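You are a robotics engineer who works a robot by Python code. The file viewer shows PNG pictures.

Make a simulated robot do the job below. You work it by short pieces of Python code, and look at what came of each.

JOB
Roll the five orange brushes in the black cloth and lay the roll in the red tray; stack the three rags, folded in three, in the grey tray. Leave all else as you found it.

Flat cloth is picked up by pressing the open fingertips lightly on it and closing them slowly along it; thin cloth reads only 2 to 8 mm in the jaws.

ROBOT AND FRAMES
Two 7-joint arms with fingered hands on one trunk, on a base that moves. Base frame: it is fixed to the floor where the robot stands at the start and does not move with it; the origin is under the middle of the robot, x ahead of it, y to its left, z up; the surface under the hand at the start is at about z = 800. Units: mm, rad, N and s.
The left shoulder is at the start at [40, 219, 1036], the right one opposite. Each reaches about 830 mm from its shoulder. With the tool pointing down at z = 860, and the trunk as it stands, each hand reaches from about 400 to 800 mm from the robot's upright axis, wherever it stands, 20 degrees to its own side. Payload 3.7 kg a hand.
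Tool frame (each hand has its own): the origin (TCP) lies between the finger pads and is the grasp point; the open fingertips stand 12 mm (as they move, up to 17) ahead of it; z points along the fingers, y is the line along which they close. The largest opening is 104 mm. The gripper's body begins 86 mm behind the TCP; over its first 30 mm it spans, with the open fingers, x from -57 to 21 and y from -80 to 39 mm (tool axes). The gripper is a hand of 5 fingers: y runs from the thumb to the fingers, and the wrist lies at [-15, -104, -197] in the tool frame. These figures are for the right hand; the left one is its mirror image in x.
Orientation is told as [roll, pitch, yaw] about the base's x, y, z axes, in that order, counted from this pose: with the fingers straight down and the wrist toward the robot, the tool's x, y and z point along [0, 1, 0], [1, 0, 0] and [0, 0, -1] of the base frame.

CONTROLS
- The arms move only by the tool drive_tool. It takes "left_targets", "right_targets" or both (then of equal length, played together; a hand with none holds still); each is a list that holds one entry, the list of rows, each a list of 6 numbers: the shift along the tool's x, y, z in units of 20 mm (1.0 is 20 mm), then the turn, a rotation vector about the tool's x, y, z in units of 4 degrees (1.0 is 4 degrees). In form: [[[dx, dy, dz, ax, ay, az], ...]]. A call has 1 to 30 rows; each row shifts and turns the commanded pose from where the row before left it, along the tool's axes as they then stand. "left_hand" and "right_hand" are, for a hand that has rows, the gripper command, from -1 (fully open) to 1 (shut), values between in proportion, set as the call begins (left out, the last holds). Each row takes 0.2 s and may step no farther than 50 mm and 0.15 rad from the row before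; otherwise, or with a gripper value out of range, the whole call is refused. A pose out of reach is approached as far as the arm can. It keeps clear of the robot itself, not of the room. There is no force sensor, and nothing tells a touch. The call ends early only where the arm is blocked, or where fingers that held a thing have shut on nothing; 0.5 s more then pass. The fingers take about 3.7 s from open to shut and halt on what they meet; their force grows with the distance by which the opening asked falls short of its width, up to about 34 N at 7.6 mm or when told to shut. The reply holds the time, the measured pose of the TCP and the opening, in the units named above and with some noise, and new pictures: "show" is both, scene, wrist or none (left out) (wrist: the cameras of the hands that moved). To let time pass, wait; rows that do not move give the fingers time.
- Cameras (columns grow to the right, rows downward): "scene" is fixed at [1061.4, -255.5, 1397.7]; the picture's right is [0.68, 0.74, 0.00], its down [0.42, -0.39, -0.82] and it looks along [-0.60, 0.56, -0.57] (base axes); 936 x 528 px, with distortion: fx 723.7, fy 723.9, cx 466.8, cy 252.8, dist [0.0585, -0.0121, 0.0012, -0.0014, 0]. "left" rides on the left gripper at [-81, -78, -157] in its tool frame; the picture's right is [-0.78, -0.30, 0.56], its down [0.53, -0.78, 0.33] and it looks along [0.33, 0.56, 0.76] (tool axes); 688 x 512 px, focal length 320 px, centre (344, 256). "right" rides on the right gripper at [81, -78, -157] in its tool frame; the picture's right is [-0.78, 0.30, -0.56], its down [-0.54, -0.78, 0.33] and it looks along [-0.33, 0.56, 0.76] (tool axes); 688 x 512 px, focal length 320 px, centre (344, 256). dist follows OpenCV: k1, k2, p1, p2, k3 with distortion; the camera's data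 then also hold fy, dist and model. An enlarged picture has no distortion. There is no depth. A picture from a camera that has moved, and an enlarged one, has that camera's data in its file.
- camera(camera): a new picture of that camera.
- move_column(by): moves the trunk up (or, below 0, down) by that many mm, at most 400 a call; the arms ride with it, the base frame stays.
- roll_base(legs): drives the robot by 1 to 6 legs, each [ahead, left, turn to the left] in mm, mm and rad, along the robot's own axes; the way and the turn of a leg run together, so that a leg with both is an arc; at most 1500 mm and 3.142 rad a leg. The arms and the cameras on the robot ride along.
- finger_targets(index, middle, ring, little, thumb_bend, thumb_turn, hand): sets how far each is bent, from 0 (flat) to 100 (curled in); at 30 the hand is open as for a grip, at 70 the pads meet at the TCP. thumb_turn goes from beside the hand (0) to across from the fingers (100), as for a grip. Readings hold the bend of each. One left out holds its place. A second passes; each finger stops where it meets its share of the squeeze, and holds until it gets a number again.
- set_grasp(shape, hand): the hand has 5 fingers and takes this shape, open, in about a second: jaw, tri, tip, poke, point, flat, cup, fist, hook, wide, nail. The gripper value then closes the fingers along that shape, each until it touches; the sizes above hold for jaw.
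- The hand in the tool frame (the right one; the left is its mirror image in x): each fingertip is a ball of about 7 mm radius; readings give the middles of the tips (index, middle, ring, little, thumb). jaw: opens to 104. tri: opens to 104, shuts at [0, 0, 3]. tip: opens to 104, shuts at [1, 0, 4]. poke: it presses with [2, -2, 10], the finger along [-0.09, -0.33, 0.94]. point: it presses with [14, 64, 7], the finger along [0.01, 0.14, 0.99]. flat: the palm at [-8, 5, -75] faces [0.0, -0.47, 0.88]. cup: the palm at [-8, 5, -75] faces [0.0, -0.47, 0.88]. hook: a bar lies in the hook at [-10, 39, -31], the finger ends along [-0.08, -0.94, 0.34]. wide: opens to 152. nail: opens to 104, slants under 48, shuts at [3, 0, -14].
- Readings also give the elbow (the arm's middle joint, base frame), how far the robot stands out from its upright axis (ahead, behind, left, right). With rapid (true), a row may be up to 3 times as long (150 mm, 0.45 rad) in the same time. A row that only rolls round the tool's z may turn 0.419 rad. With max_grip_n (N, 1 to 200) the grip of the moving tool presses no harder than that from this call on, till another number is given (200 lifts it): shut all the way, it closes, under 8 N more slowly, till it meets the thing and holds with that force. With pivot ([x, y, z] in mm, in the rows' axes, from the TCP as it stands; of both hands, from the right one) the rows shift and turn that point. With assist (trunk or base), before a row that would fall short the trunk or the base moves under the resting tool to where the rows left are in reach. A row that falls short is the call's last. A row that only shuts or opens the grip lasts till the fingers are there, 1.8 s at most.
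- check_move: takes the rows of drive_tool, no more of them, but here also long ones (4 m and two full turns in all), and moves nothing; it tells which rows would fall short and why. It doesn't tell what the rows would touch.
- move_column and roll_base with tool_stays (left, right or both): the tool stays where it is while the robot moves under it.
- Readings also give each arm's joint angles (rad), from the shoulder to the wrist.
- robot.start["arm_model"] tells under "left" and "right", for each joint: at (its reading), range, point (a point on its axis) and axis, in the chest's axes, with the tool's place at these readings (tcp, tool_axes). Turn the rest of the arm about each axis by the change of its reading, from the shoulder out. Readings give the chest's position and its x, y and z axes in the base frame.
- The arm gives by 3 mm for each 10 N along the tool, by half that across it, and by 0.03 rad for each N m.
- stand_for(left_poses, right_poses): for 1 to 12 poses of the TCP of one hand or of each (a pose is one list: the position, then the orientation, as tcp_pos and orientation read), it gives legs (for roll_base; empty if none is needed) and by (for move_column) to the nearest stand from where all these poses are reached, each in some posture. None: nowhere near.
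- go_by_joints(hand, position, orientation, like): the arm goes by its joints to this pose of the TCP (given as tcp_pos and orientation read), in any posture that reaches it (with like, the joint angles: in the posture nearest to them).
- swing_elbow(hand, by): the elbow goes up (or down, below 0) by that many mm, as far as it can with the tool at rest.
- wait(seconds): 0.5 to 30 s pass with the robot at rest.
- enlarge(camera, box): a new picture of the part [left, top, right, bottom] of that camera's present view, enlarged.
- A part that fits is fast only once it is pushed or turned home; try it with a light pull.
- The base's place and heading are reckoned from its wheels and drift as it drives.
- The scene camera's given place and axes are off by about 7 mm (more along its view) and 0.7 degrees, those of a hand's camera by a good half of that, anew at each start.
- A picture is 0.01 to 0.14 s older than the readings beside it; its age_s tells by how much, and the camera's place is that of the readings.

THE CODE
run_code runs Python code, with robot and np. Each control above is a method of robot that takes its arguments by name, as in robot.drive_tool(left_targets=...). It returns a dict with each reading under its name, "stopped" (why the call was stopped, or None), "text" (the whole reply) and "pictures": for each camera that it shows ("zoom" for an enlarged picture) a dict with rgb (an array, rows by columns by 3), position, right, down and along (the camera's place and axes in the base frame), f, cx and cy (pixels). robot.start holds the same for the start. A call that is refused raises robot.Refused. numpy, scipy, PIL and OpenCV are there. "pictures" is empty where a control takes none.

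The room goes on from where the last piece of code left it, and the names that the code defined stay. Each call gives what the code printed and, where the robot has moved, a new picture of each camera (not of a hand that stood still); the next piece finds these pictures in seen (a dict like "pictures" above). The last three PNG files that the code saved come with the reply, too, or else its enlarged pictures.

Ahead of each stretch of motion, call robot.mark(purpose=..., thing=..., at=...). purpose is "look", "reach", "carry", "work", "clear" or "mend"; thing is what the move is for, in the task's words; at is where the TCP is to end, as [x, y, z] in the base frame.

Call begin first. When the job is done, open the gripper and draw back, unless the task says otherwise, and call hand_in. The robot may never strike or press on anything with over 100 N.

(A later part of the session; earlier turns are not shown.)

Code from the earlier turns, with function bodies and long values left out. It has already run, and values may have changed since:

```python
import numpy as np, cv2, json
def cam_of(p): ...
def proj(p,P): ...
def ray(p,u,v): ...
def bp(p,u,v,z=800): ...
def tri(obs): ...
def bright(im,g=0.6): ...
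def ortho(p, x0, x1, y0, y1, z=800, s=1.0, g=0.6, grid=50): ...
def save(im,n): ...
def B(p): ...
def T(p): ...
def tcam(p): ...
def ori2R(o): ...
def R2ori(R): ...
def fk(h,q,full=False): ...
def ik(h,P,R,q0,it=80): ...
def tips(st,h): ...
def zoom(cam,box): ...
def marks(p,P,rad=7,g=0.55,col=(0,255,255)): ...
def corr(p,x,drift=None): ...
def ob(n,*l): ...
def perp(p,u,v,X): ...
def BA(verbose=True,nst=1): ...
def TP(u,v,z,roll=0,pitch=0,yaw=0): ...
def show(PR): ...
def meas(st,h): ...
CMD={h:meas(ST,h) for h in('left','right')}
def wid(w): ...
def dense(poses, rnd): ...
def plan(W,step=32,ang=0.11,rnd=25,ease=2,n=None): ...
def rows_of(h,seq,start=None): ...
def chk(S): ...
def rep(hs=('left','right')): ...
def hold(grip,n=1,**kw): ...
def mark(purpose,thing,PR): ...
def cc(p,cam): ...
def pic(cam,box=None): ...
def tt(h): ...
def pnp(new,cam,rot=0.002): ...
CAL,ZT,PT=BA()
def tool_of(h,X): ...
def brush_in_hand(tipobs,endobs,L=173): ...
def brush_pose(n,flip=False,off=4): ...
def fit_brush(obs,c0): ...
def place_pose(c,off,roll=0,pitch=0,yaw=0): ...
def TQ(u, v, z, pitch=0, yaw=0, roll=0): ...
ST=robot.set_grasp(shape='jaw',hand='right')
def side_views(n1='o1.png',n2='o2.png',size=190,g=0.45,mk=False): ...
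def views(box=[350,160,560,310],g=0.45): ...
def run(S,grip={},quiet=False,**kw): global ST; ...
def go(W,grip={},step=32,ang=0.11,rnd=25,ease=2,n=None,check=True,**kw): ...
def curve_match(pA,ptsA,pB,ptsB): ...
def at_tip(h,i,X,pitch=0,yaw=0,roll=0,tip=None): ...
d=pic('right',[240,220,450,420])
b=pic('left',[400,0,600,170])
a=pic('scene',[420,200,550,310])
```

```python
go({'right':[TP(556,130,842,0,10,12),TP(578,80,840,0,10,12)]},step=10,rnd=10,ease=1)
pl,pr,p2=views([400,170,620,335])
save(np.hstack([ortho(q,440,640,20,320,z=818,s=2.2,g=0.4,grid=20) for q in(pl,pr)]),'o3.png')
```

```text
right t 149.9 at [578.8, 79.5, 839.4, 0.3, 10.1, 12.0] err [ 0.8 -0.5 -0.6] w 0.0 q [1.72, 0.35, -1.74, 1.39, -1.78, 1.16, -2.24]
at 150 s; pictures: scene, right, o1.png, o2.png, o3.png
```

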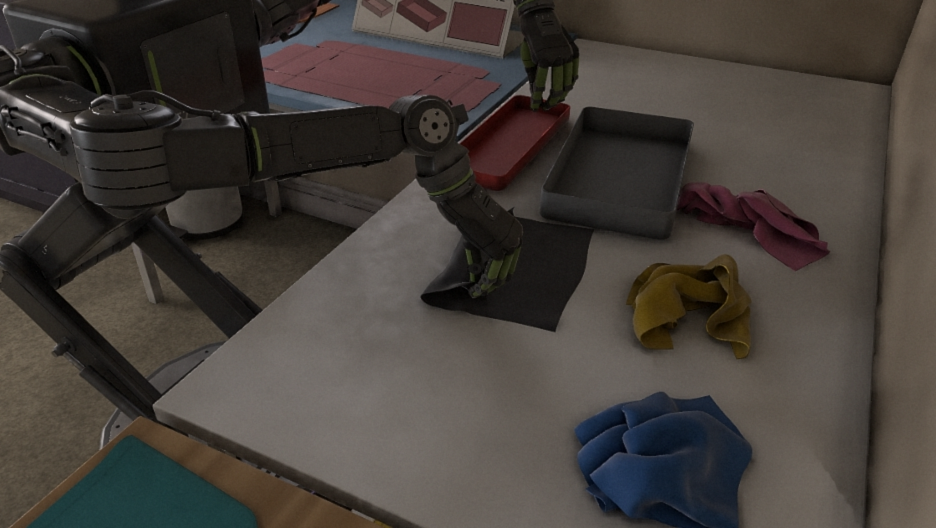

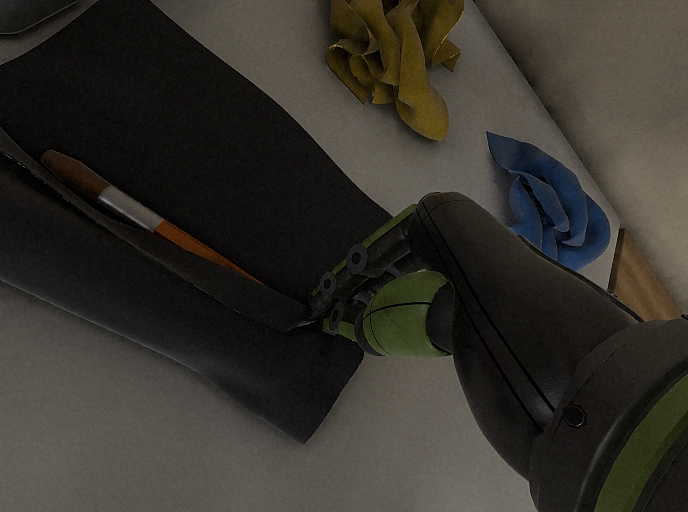

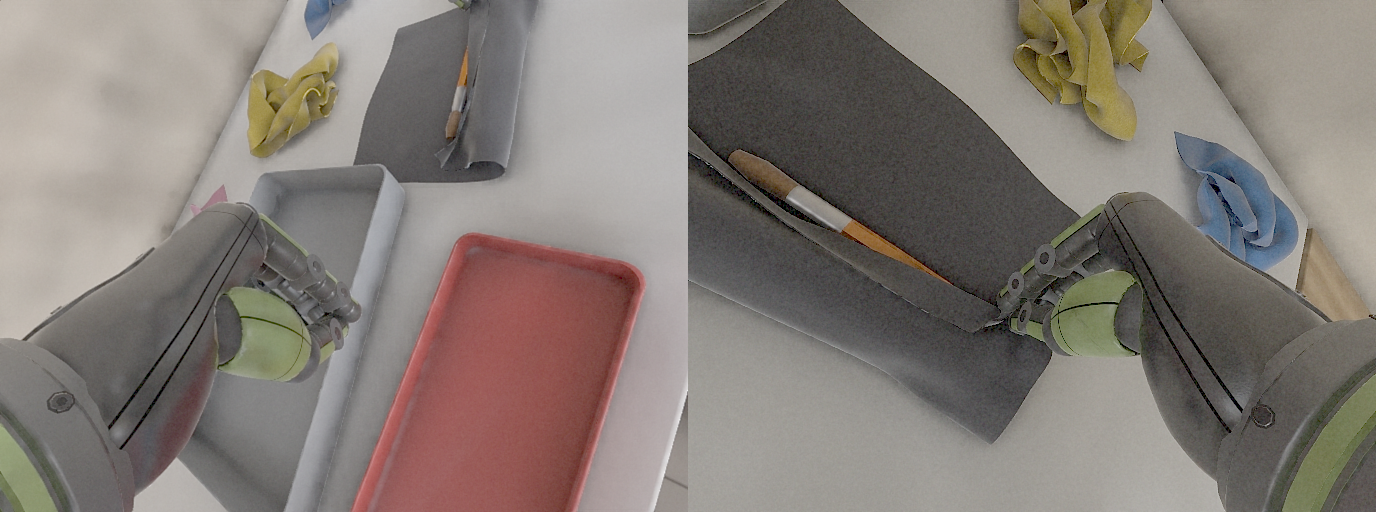

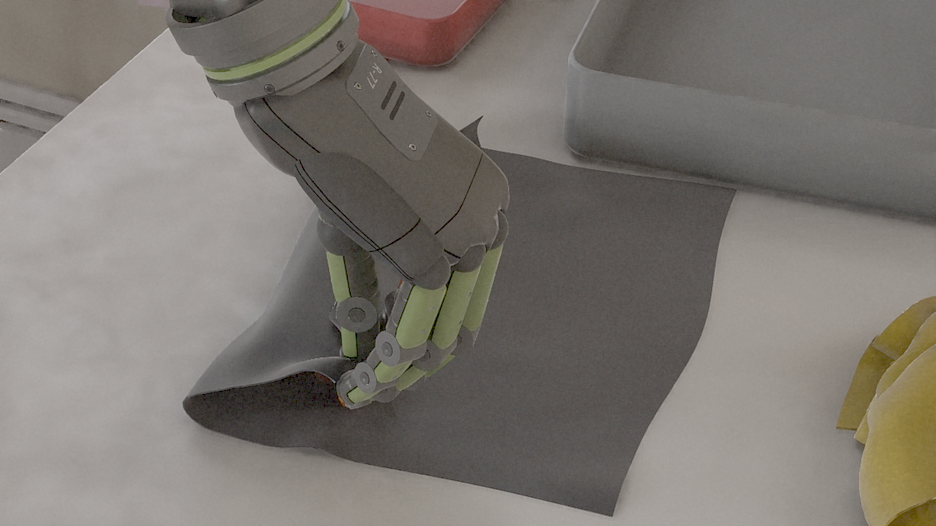

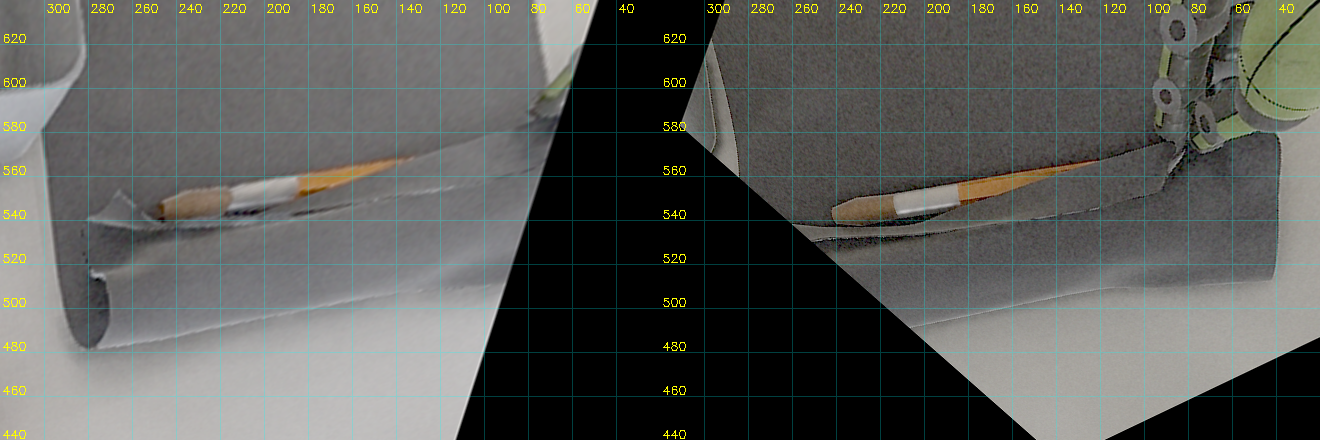

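```python
b=pic('left',[400,0,560,190]);d=pic('right',[0,110,350,400]);save(np.hstack([bright(b['rgb'],0.42),bright(d['rgb'],0.38)]),'o2.png')
a=pic('scene',[420,195,560,325]);save(bright(a['rgb'],0.42),'o1.png')
S=plan({'left':[TP(500,300,900,0,0,-45),TP(503,232,860,0,0,-45),TP(503,232,838,0,0,-45),TP(565,240,834,0,0,-45)]});print(chk(S)['text'][:400])
```

```text
every row is in reach
left fingertips at the last pose, as now bent (base frame): [[448.0, 411.0, 829.0], [458.0, 427.0, 828.0], [463.0, 443.0, 832.0], [471.0, 455.0, 845.0], [448.0, 424.0, 833.0]]
at 150 s; pictures: scene, o2.png, o1.png
```

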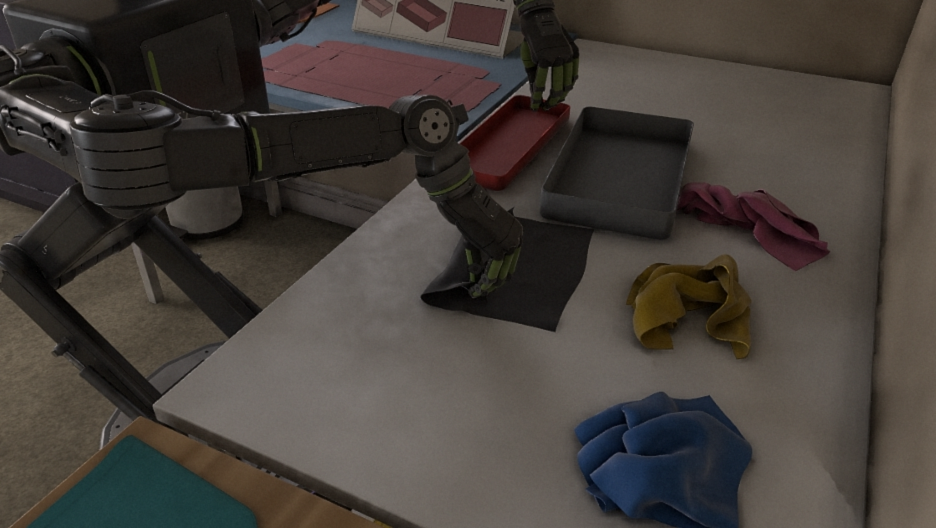

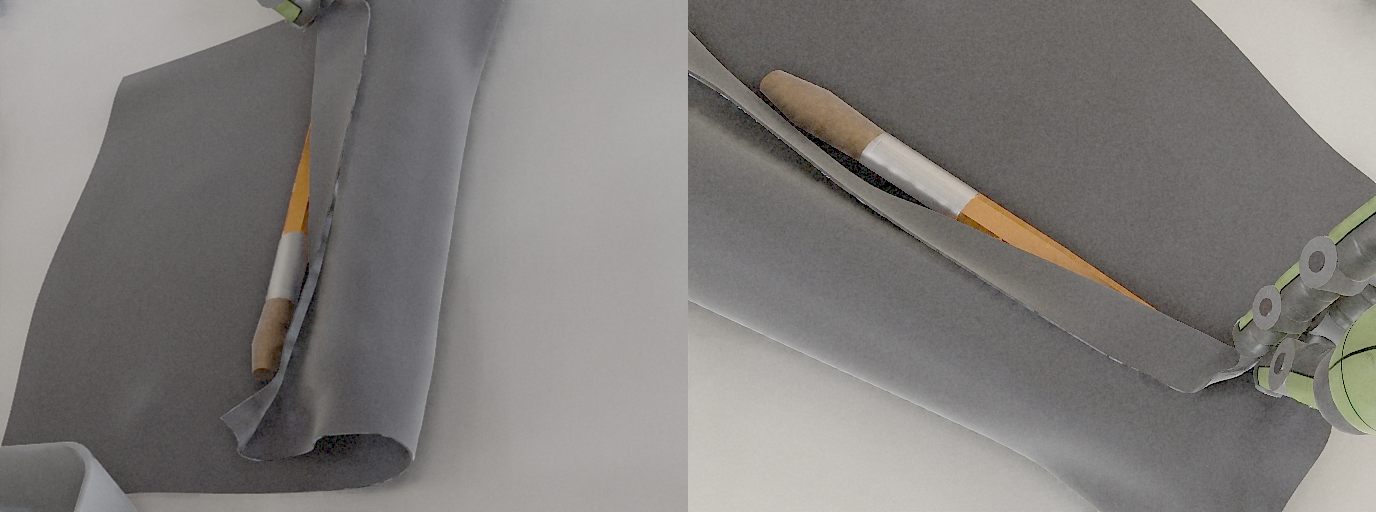

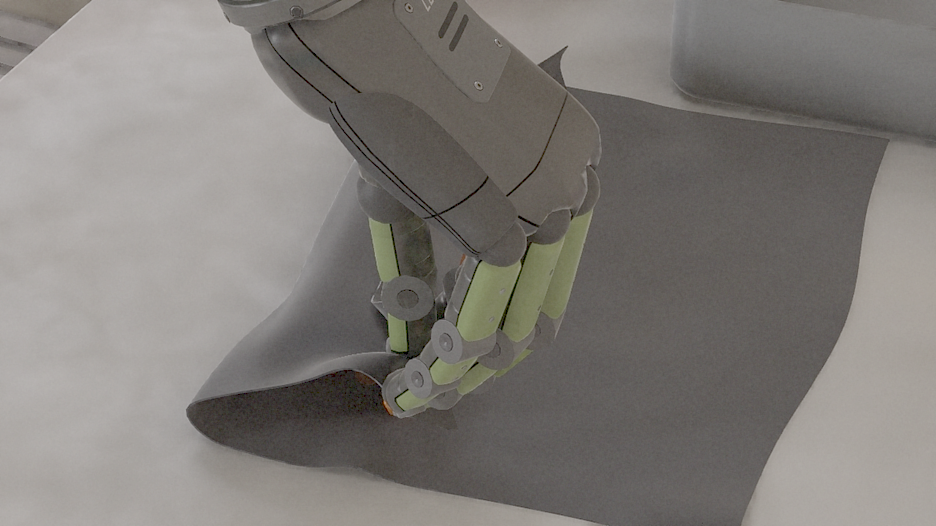

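```python
mark('mend','black cloth',TP(570,222,828))
go({'left':[TP(500,290,900,0,0,-45),TP(503,212,868,0,0,-45),TP(506,212,841,0,0,-45)]},step=30,rnd=20)
go({'left':[TP(530,215,837,0,0,-45),TP(552,218,831,0,0,-45),TP(568,221,828,0,0,-45)]},step=10,rnd=8,ease=1)
pl,pr,p2=views([400,170,620,335])
save(np.hstack([ortho(q,440,640,20,320,z=818,s=2.2,g=0.4,grid=20) for q in(pl,pr)]),'o3.png')
```

```text
left t 153.0 at [505.9, 210.9, 841.1, 0.0, 0.0, -45.1] err [-0.1 -1.1  0.1] w 0.0 q [-1.0, 2.56, 0.81, 1.84, 1.69, -0.45, 0.4]
left hand would fall short: row 6, 7 (row 6: joint 1, 2 at its end (1 is at the shoulder); short by 4.0 mm and 0.0 rad; another posture of the arm reaches the last pose; with assist the robot looks for a place from which the rows are in reach)
left fingertips at the last pose, as now bent (base frame): [[456.0, 398.0, 824.0], [465.0, 413.0, 822.0], [470.0, 427.0, 827.0], [478.0, 439.0, 839.0], [458.0, 407.0, 827.0]]
Traceback (most recent call last):
  File "code70", line 4, in <module>
    go({'left':[TP(530,215,837,0,0,-45),TP(552,218,831,0,0,-45),TP(568,221,828,0,0,-45)]},step=10,rnd=8,ease=1)
    ~~^^^^^^^^^^^^^^^^^^^^^^^^^^^^^^^^^^^^^^^^^^^^^^^^^^^^^^^^^^^^^^^^^^^^^^^^^^^^^^^^^^^^^^^^^^^^^^^^^^^^^^^^^
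  File "code55", line 20, in go
    if not t.startswith('every row'): print(t[:600]);raise RuntimeError('not in reach')
                                                     ^^^^^^^^^^^^^^^^^^^^^^^^^^^^^^^^^^
RuntimeError: not in reach
at 153 s; pictures: scene, left
```

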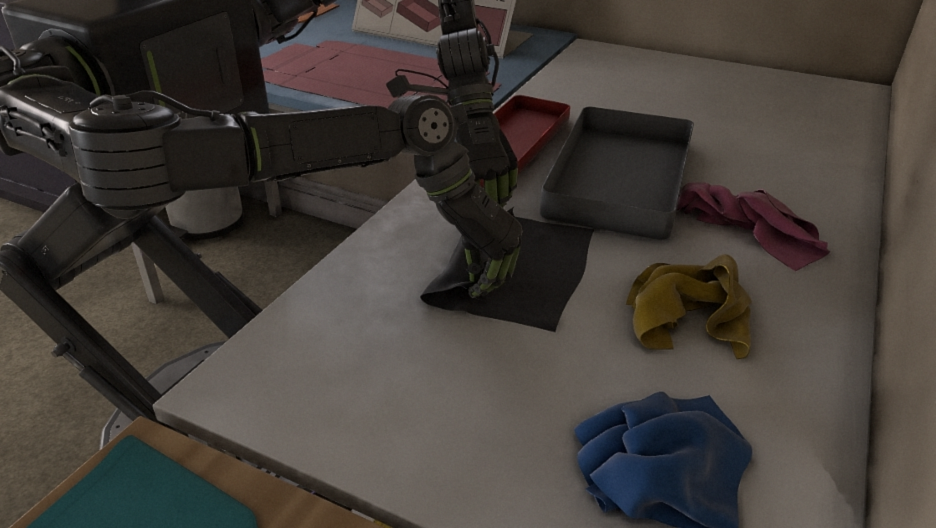

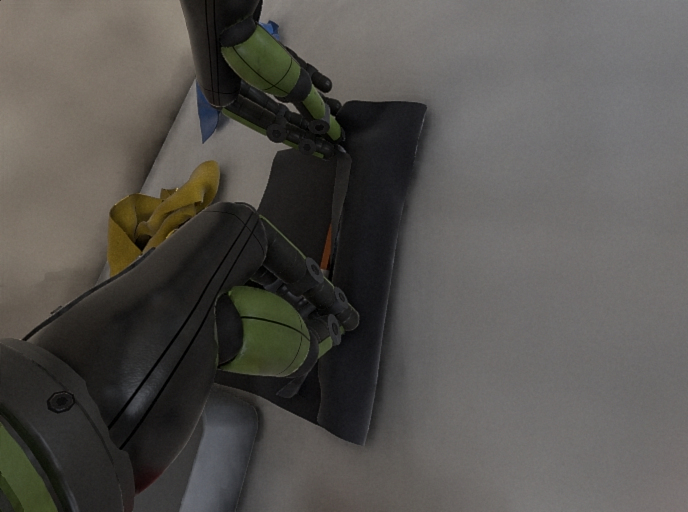

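```python
go({'left':[TQ(530,215,837,-3,-45),TQ(552,219,831,-6,-45),TQ(568,223,828,-10,-45)]},step=10,rnd=8,ease=1)
pl,pr,p2=views([400,170,620,335])
save(np.hstack([ortho(q,440,640,20,320,z=818,s=2.2,g=0.4,grid=20) for q in(pl,pr)]),'o3.png')
```

```text
left t 157.5 at [567.8, 221.5, 828.5, 6.8, -7.2, -45.6] err [-0.2 -1.5  0.5] w 0.0 q [-1.12, 2.56, 0.84, 1.71, 1.4, -0.36, 0.5]
at 159 s; pictures: scene, left, o1.png, o2.png, o3.png
```

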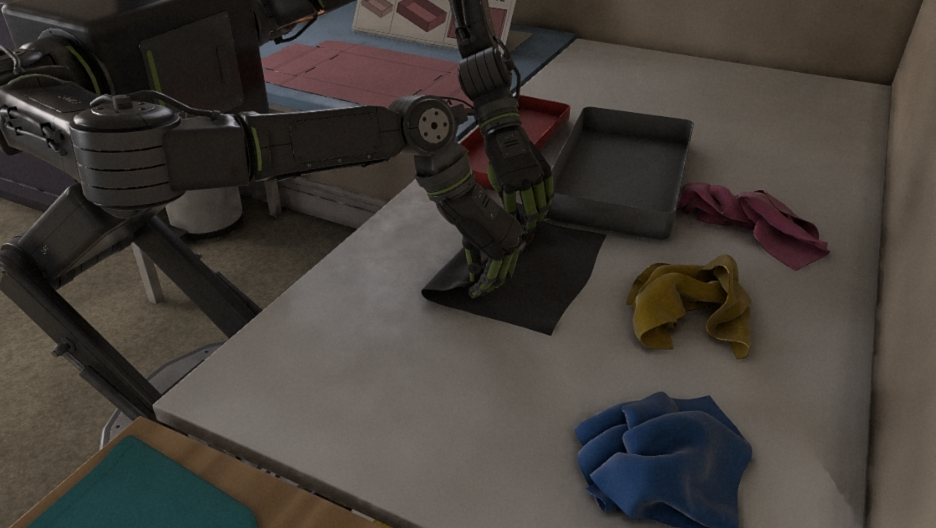

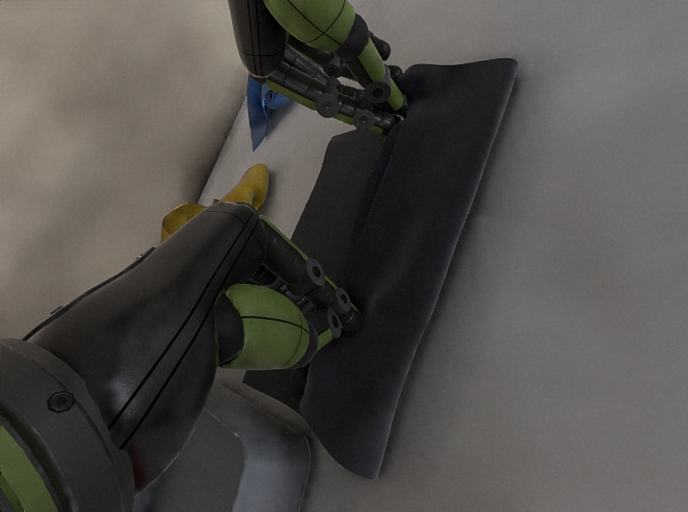

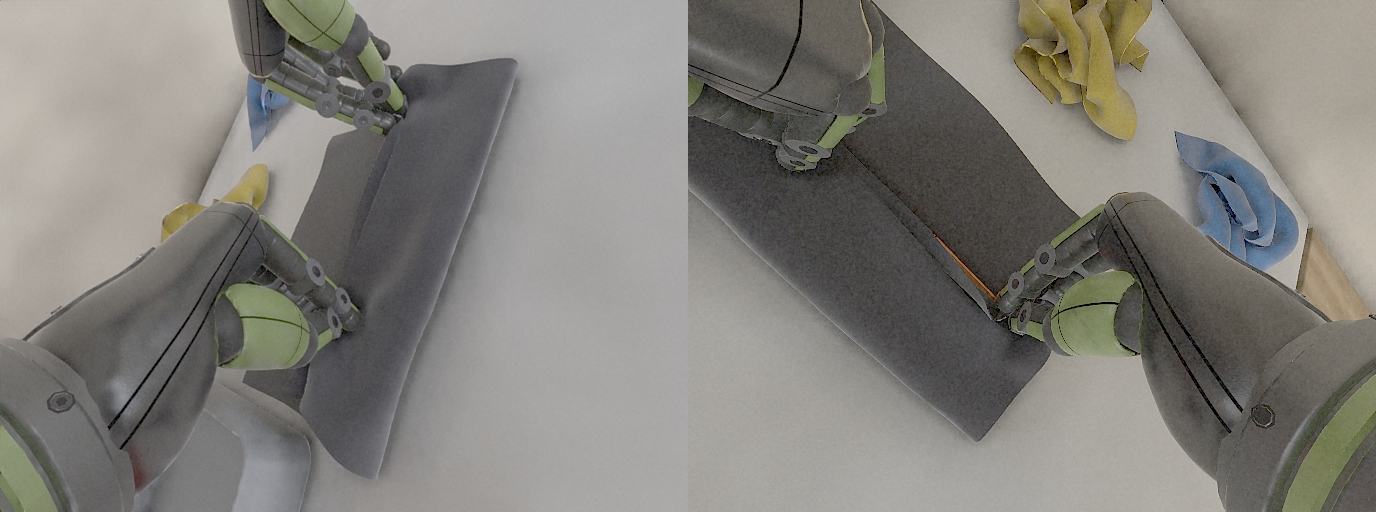

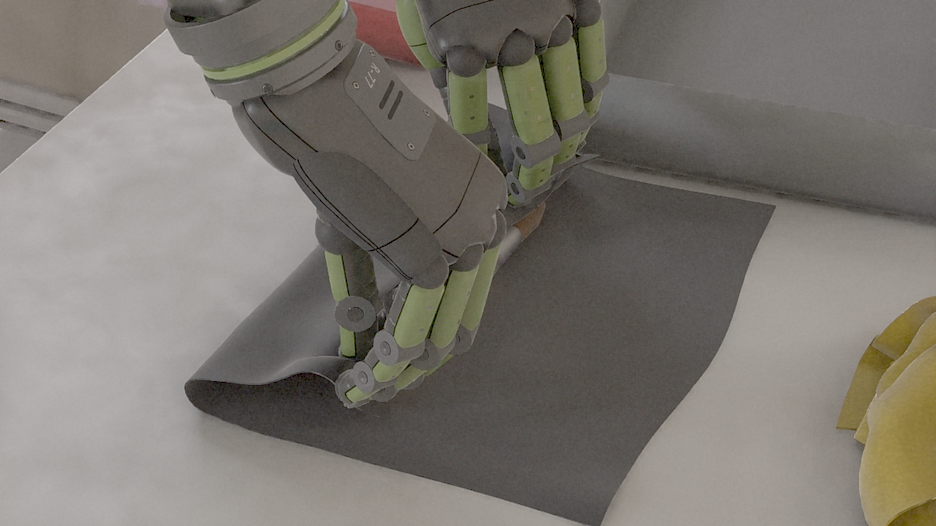

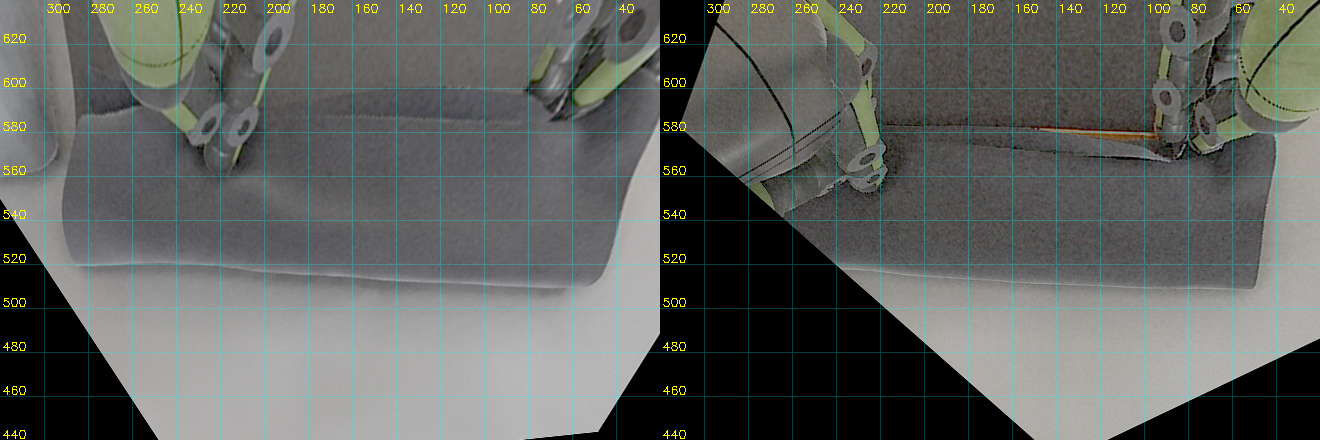

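```python
go({'right':[TP(582,79,834,0,0,10)]},{'right':26},n=4,ease=0)
mark('clear','black cloth',TP(590,70,890))
go({'right':[TP(618,76,831,0,-4,8),TP(620,74,860,0,-4,6),TP(600,60,895,0,0,0)],'left':[TQ(566,224,850,-10,-45),TQ(555,260,890,-5,-42),TQ(530,370,925,0,-35)]},{'right':70},step=20,rnd=12,ease=2)
pl,pr,p2=views([400,180,630,345])
save(np.hstack([ortho(q,470,720,20,320,z=812,s=2.2,g=0.4,grid=20) for q in(pl,pr)]),'o3.png')
```

```text
right t 162.3 at [582.3, 78.6, 833.3, 0.0, 0.0, 9.9] err [ 0.3 -0.4 -0.7] w 27.0 q [1.71, 0.41, -1.79, 1.56, -2.03, 1.08, -2.0]
right t 165.6 at [600.5, 60.1, 894.1, 0.1, 0.1, 0.3] err [ 0.5  0.1 -0.9] w 69.1 q [1.8, 0.39, -1.74, 1.48, -1.94, 1.22, -1.97]
left t 165.6 at [530.4, 370.3, 923.9, 0.2, 0.0, -35.2] err [ 0.4  0.3 -1.1] w 0.0 q [-0.88, 2.18, 0.9, 1.71, 1.94, -0.8, -0.01]
at 166 s; pictures: scene, right, left, o1.png, o2.png, o3.png
```

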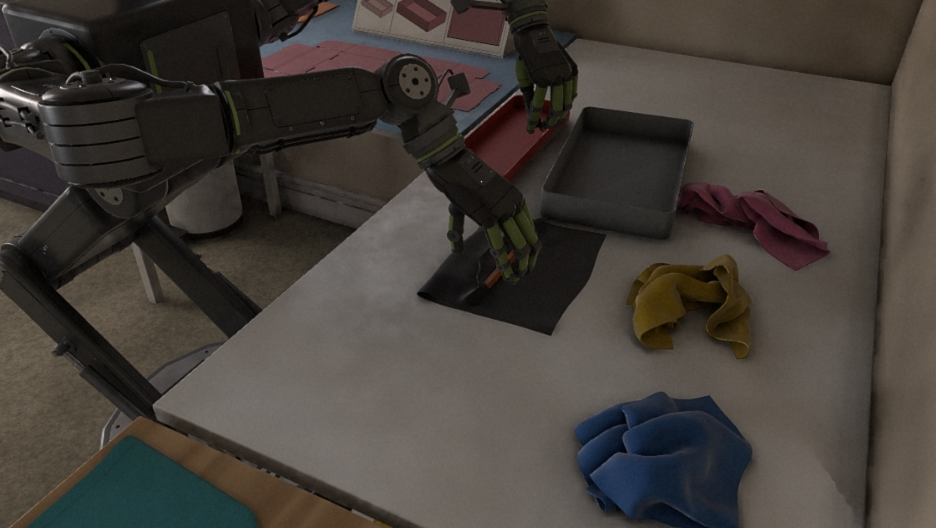

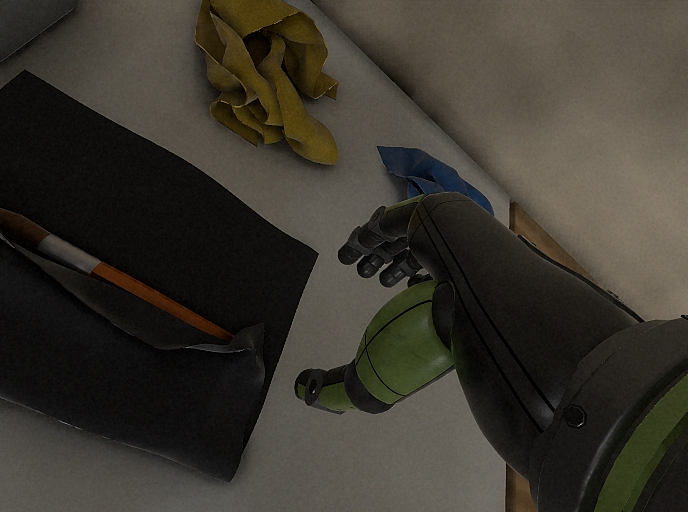

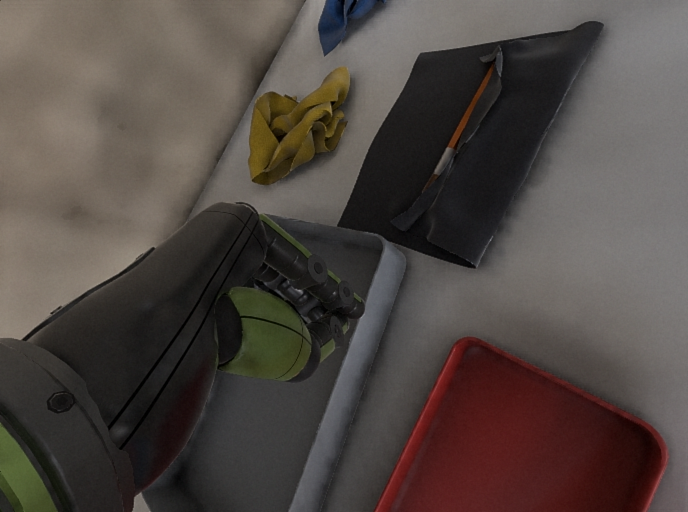

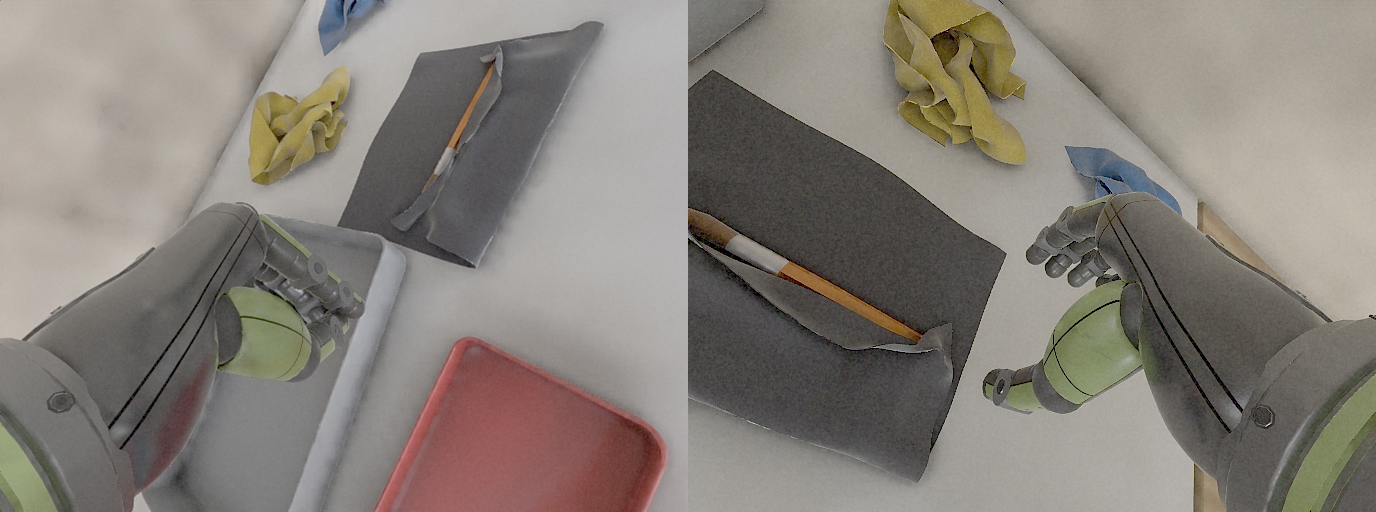

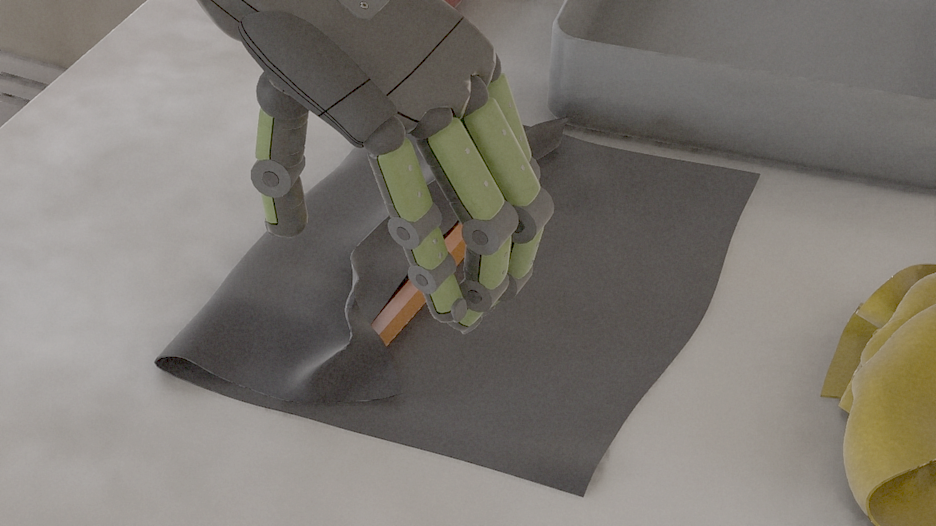

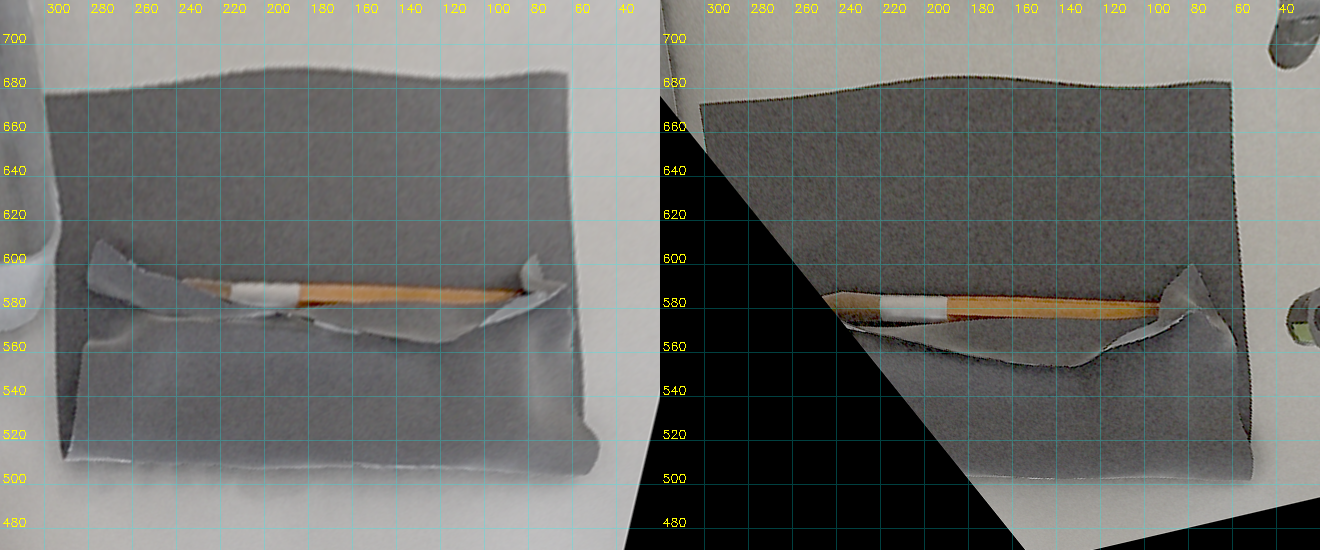

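```python
preS={'r':zoom('right',[0,0,688,512]),'l':zoom('left',[0,0,688,512])}
mark('reach','black cloth',TP(600,60,895))
ST=robot.roll_base(legs=[[115,55,0]],tool_stays='right');print(ST['stopped'],ST['robot x, y, heading'],T([*ST['robot x, y, heading'][:2],0]))
ST=robot.move_column(by=80,tool_stays='right');print(ST['stopped'],ST['chest position'])
for h in CMD: CMD[h]=meas(ST,h)
rep()
def chest(PR):
    A=np.array(ST['chest axes']).T;c=np.array(ST['chest position']);return A.T@(PR[0]-c),A.T@PR[1]
for PR in (TP(660,258,870,0,0,-70),TP(660,258,815,0,0,-70),TP(428,511,830),TP(520,170,830,0,40,0),TP(620,590,830,0,0,-15),TP(560,280,1100,0,0,-15)):
    for q0 in ([1.75,0.5,-1.8,1.6,1.2,-1.2,1.1],):
        q,e=ik('left',*chest(PR),q0);print(show(PR),q.round(2),round(e,3))
```

```text
None [45.7, 202.1, 0.345] [112.06622374 174.28155811   0.        ]
None [52.5, 208.6, 1116.2]
left t 170.7 at [648.1, 425.2, 1002.8, 0.2, 0.1, -35.2] err [0. 0. 0.] w 0.0 q [-0.88, 2.18, 0.9, 1.71, 1.94, -0.8, -0.01]
right t 170.7 at [602.3, 60.0, 894.0, -0.1, -0.2, -0.3] err [0. 0. 0.] w 69.1 q [1.74, 0.69, -1.86, 2.06, -2.21, 1.26, -1.61]
[660.0, 258.0, 870.0, 0.0, 0.0, -70.0] [ 1.53  0.63 -1.67  1.46  1.85 -0.86 -0.51] 0.0
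[660.0, 258.0, 815.0, 0.0, 0.0, -70.0] [ 1.45  0.6  -1.71  1.41  1.84 -0.76 -0.57] 0.0
[428.0, 511.0, 830.0, 0.0, 0.0, 0.0] [ 1.77  1.82 -2.18  2.48  0.69 -0.91  0.95] 0.025
[520.0, 170.0, 830.0, -0.0, 40.0, -0.0] [ 1.55  0.26 -1.76  1.56  1.6  -1.38  1.3 ] 0.0
[620.0, 590.0, 830.0, 0.0, 0.0, -15.0] [ 1.65  1.34 -1.96  1.66  1.5  -0.62  0.09] 0.0
[560.0, 280.0, 1100.0, 0.0, 0.0, -15.0] [ 2.11  0.75 -1.57  2.02  1.53 -1.4   1.06] 0.0
at 171 s; pictures: scene, left, 287_zoom.png, 288_zoom.png
```

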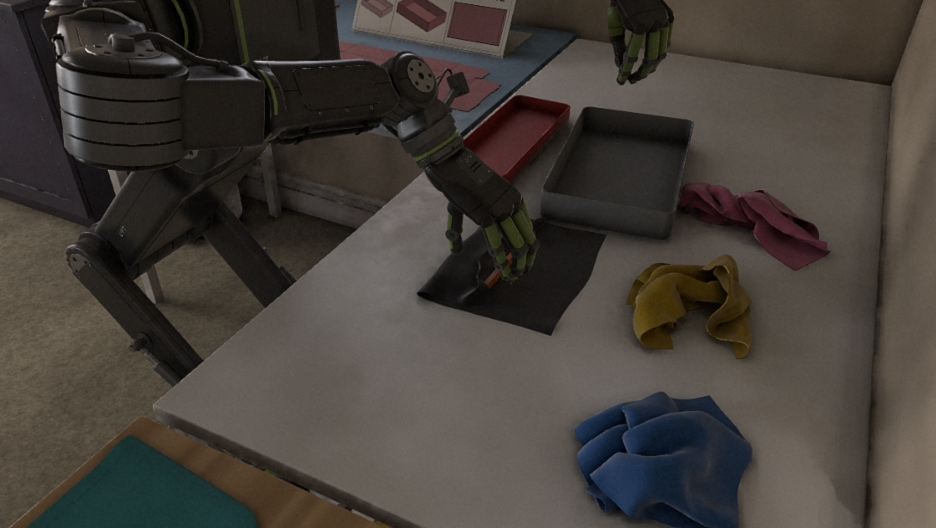

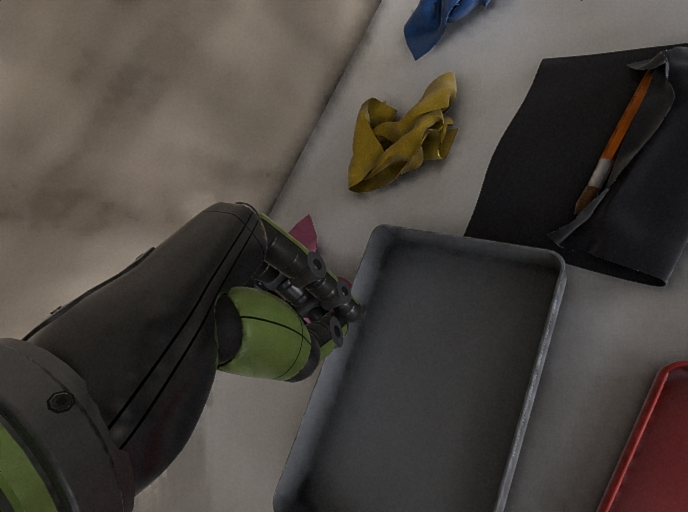

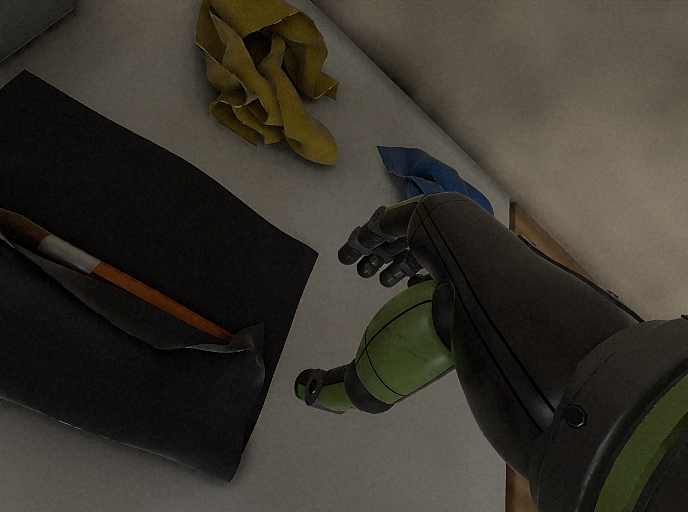

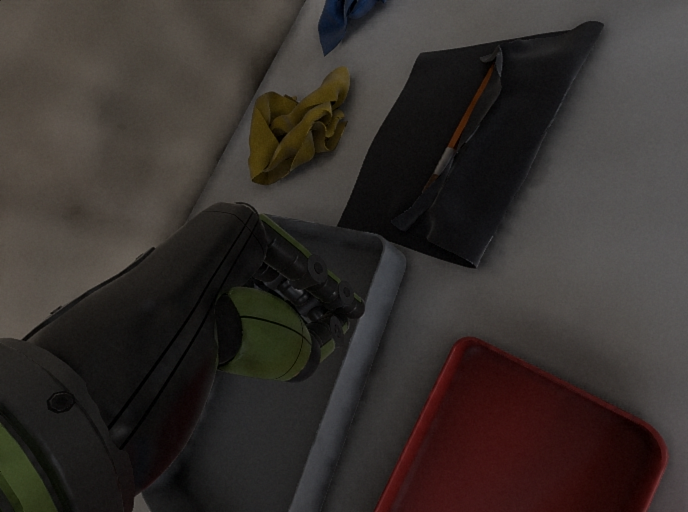

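```python
PR=TP(660,320,985,0,0,-65);q,e=ik('left',*chest(PR),[1.6,0.7,-1.7,1.5,1.8,-0.9,-0.4]);print(q.round(2),e)
mark('reach','black cloth',TP(660,258,815))
ST=robot.go_by_joints(hand='left',position=PR[0].tolist(),orientation=R2ori(PR[1]).tolist(),like=q.tolist())
CMD['left']=PR;print(ST['stopped']);rep()
pl=pic('left');pr=pic('right');p2=pic('scene',[400,180,630,345])
save(np.hstack([ortho(q,470,720,20,320,z=802,s=1.5,g=0.4,grid=20) for q in(pl,pr,p2)]),'o3.png')
```

```text
[ 1.73  0.77 -1.6   1.5   1.95 -1.07 -0.46] 0.0006904048585945059
None
left t 176.6 at [660.0, 319.6, 985.4, -0.2, -0.3, -65.1] err [ 0.  -0.4  0.4] w 0.0 q [1.74, 0.77, -1.62, 1.5, 1.96, -1.06, -0.46]
right t 176.6 at [602.6, 59.5, 894.8, -0.0, -0.2, -0.3] err [ 0.2 -0.5  0.8] w 69.1 q [1.74, 0.69, -1.86, 2.06, -2.2, 1.27, -1.61]
at 177 s; pictures: scene, left, o3.png
```

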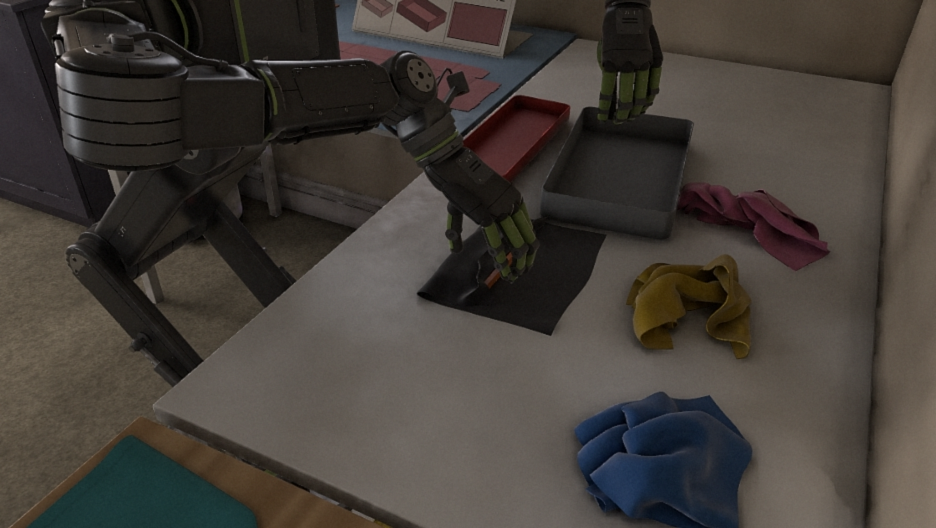

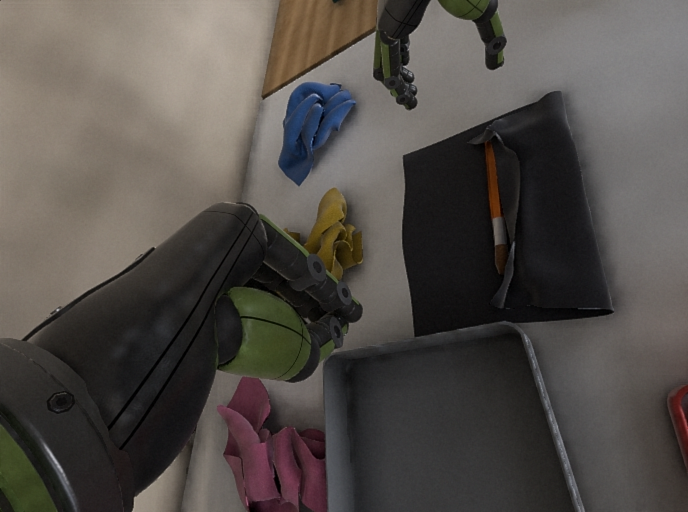

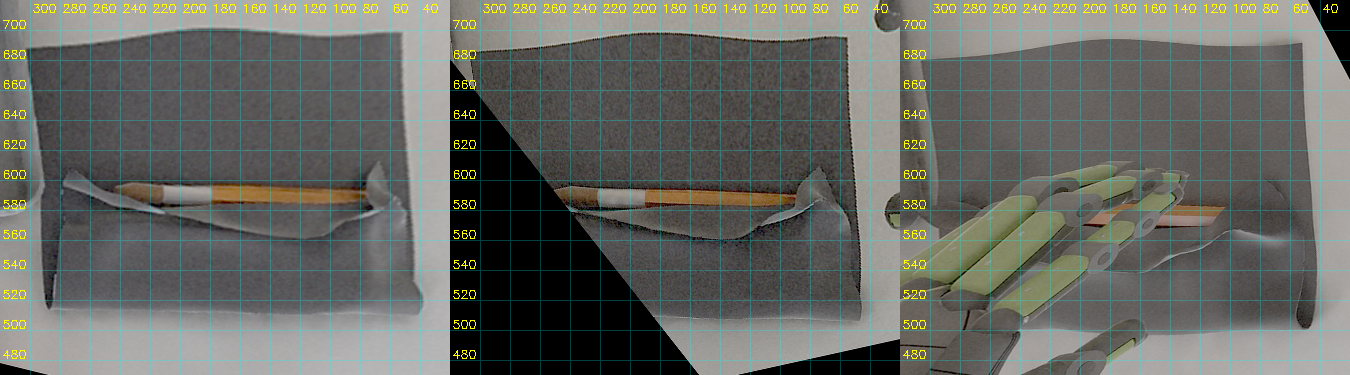

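```python
DR=np.array([4.5,-1,0.])
def cc(p,cam):
    q=tcam(corr(p,CAL[cam]))
    if cam=='scene': q['position']=q['position']+DR
    return q
mark('reach','black cloth',TP(500,168,843))
go({'left':[TP(668,230,900,0,0,-75),TP(670,192,850,0,0,-75),TP(670,192,812.5,0,0,-75)],'right':[TP(540,130,885,0,0,0),TP(500,168,870,0,0,0),TP(500,168,843,0,0,0)]},{'right':90},step=26,rnd=20,ease=3)
print(tt('right').round(1))
pl,pr,p2=views([380,170,630,345])
```

```text
left t 180.1 at [669.9, 190.8, 815.7, 0.1, -0.1, -74.9] err [-0.1 -1.2  3.2] w 0.0 q [1.44, 0.4, -1.7, 1.26, 1.87, -0.79, -0.62]
right t 180.1 at [499.8, 168.2, 844.4, -0.2, 0.0, 0.2] err [-0.2  0.2  1.4] w 89.6 q [1.6, 0.3, -1.88, 2.19, -2.33, 1.55, -1.16]
[[551.2 174.3 840.5]
 [552.  157.4 840.1]
 [553.1 140.7 844.7]
 [552.  125.2 861.9]
 [446.7 167.4 841.9]]
at 182 s; pictures: scene, right, left, o1.png, o2.png
```

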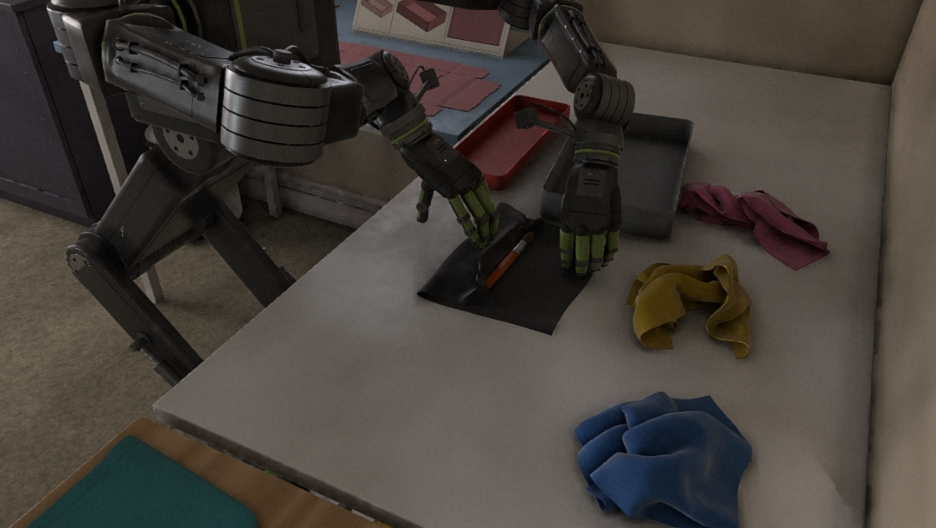

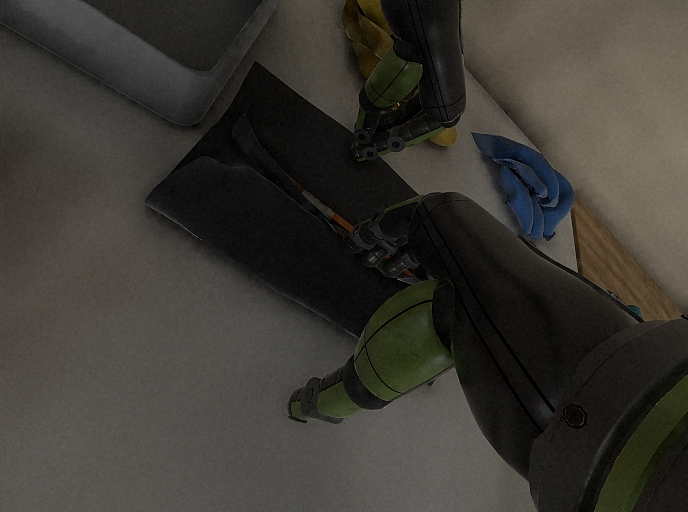

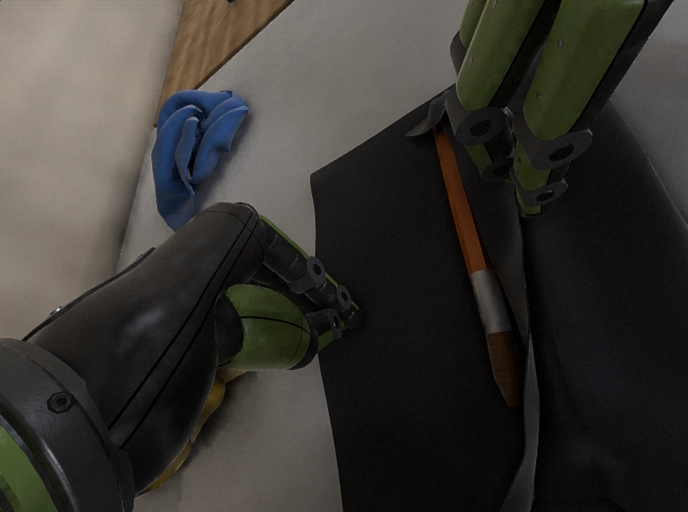

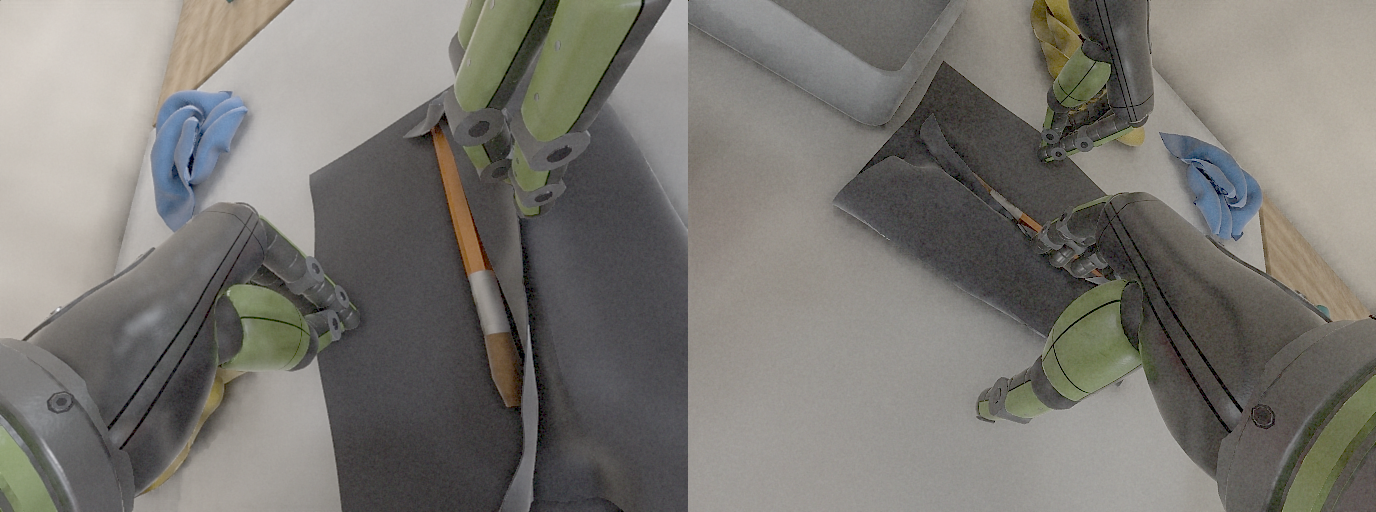

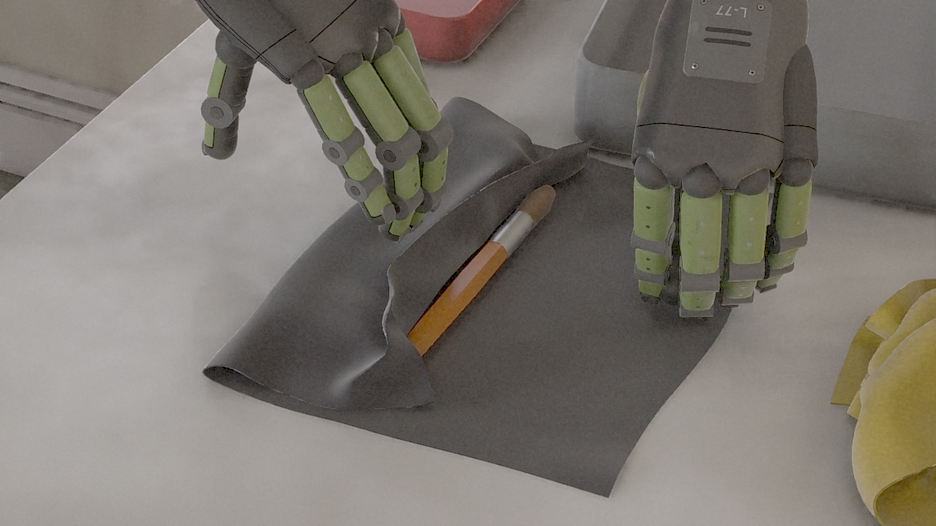

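```python
mark('work','black cloth',TP(550,168,817))
go({'right':[TP(499,168,833),TP(520,168,833),TP(538,168,831),TP(549,168,824),TP(551,168,817)]},step=8,rnd=6,ease=1)
print(tt('right').round(1))
def close3(lb=[380,60,688,400],rb=[150,110,450,370],sb=[400,190,590,330],g=0.42):
    b=pic('left',lb);d=pic('right',rb);save(np.hstack([bright(b['rgb'],g),bright(d['rgb'],g-.03)]),'o1.png')
    a=pic('scene',sb);save(bright(a['rgb'],g),'o2.png');return b,d,a
b,d,a=close3()
```

```text
right t 184.6 at [550.8, 167.5, 817.9, -0.2, 0.1, 0.1] err [-0.2 -0.5  0.9] w 89.6 q [1.57, 0.32, -1.92, 2.01, -2.37, 1.41, -1.28]
[[602.3 173.5 813.9]
 [603.  156.6 813.5]
 [604.1 139.9 818.1]
 [603.  124.4 835.3]
 [497.7 166.8 815.5]]
at 186 s; pictures: scene, right, o1.png, o2.png
```

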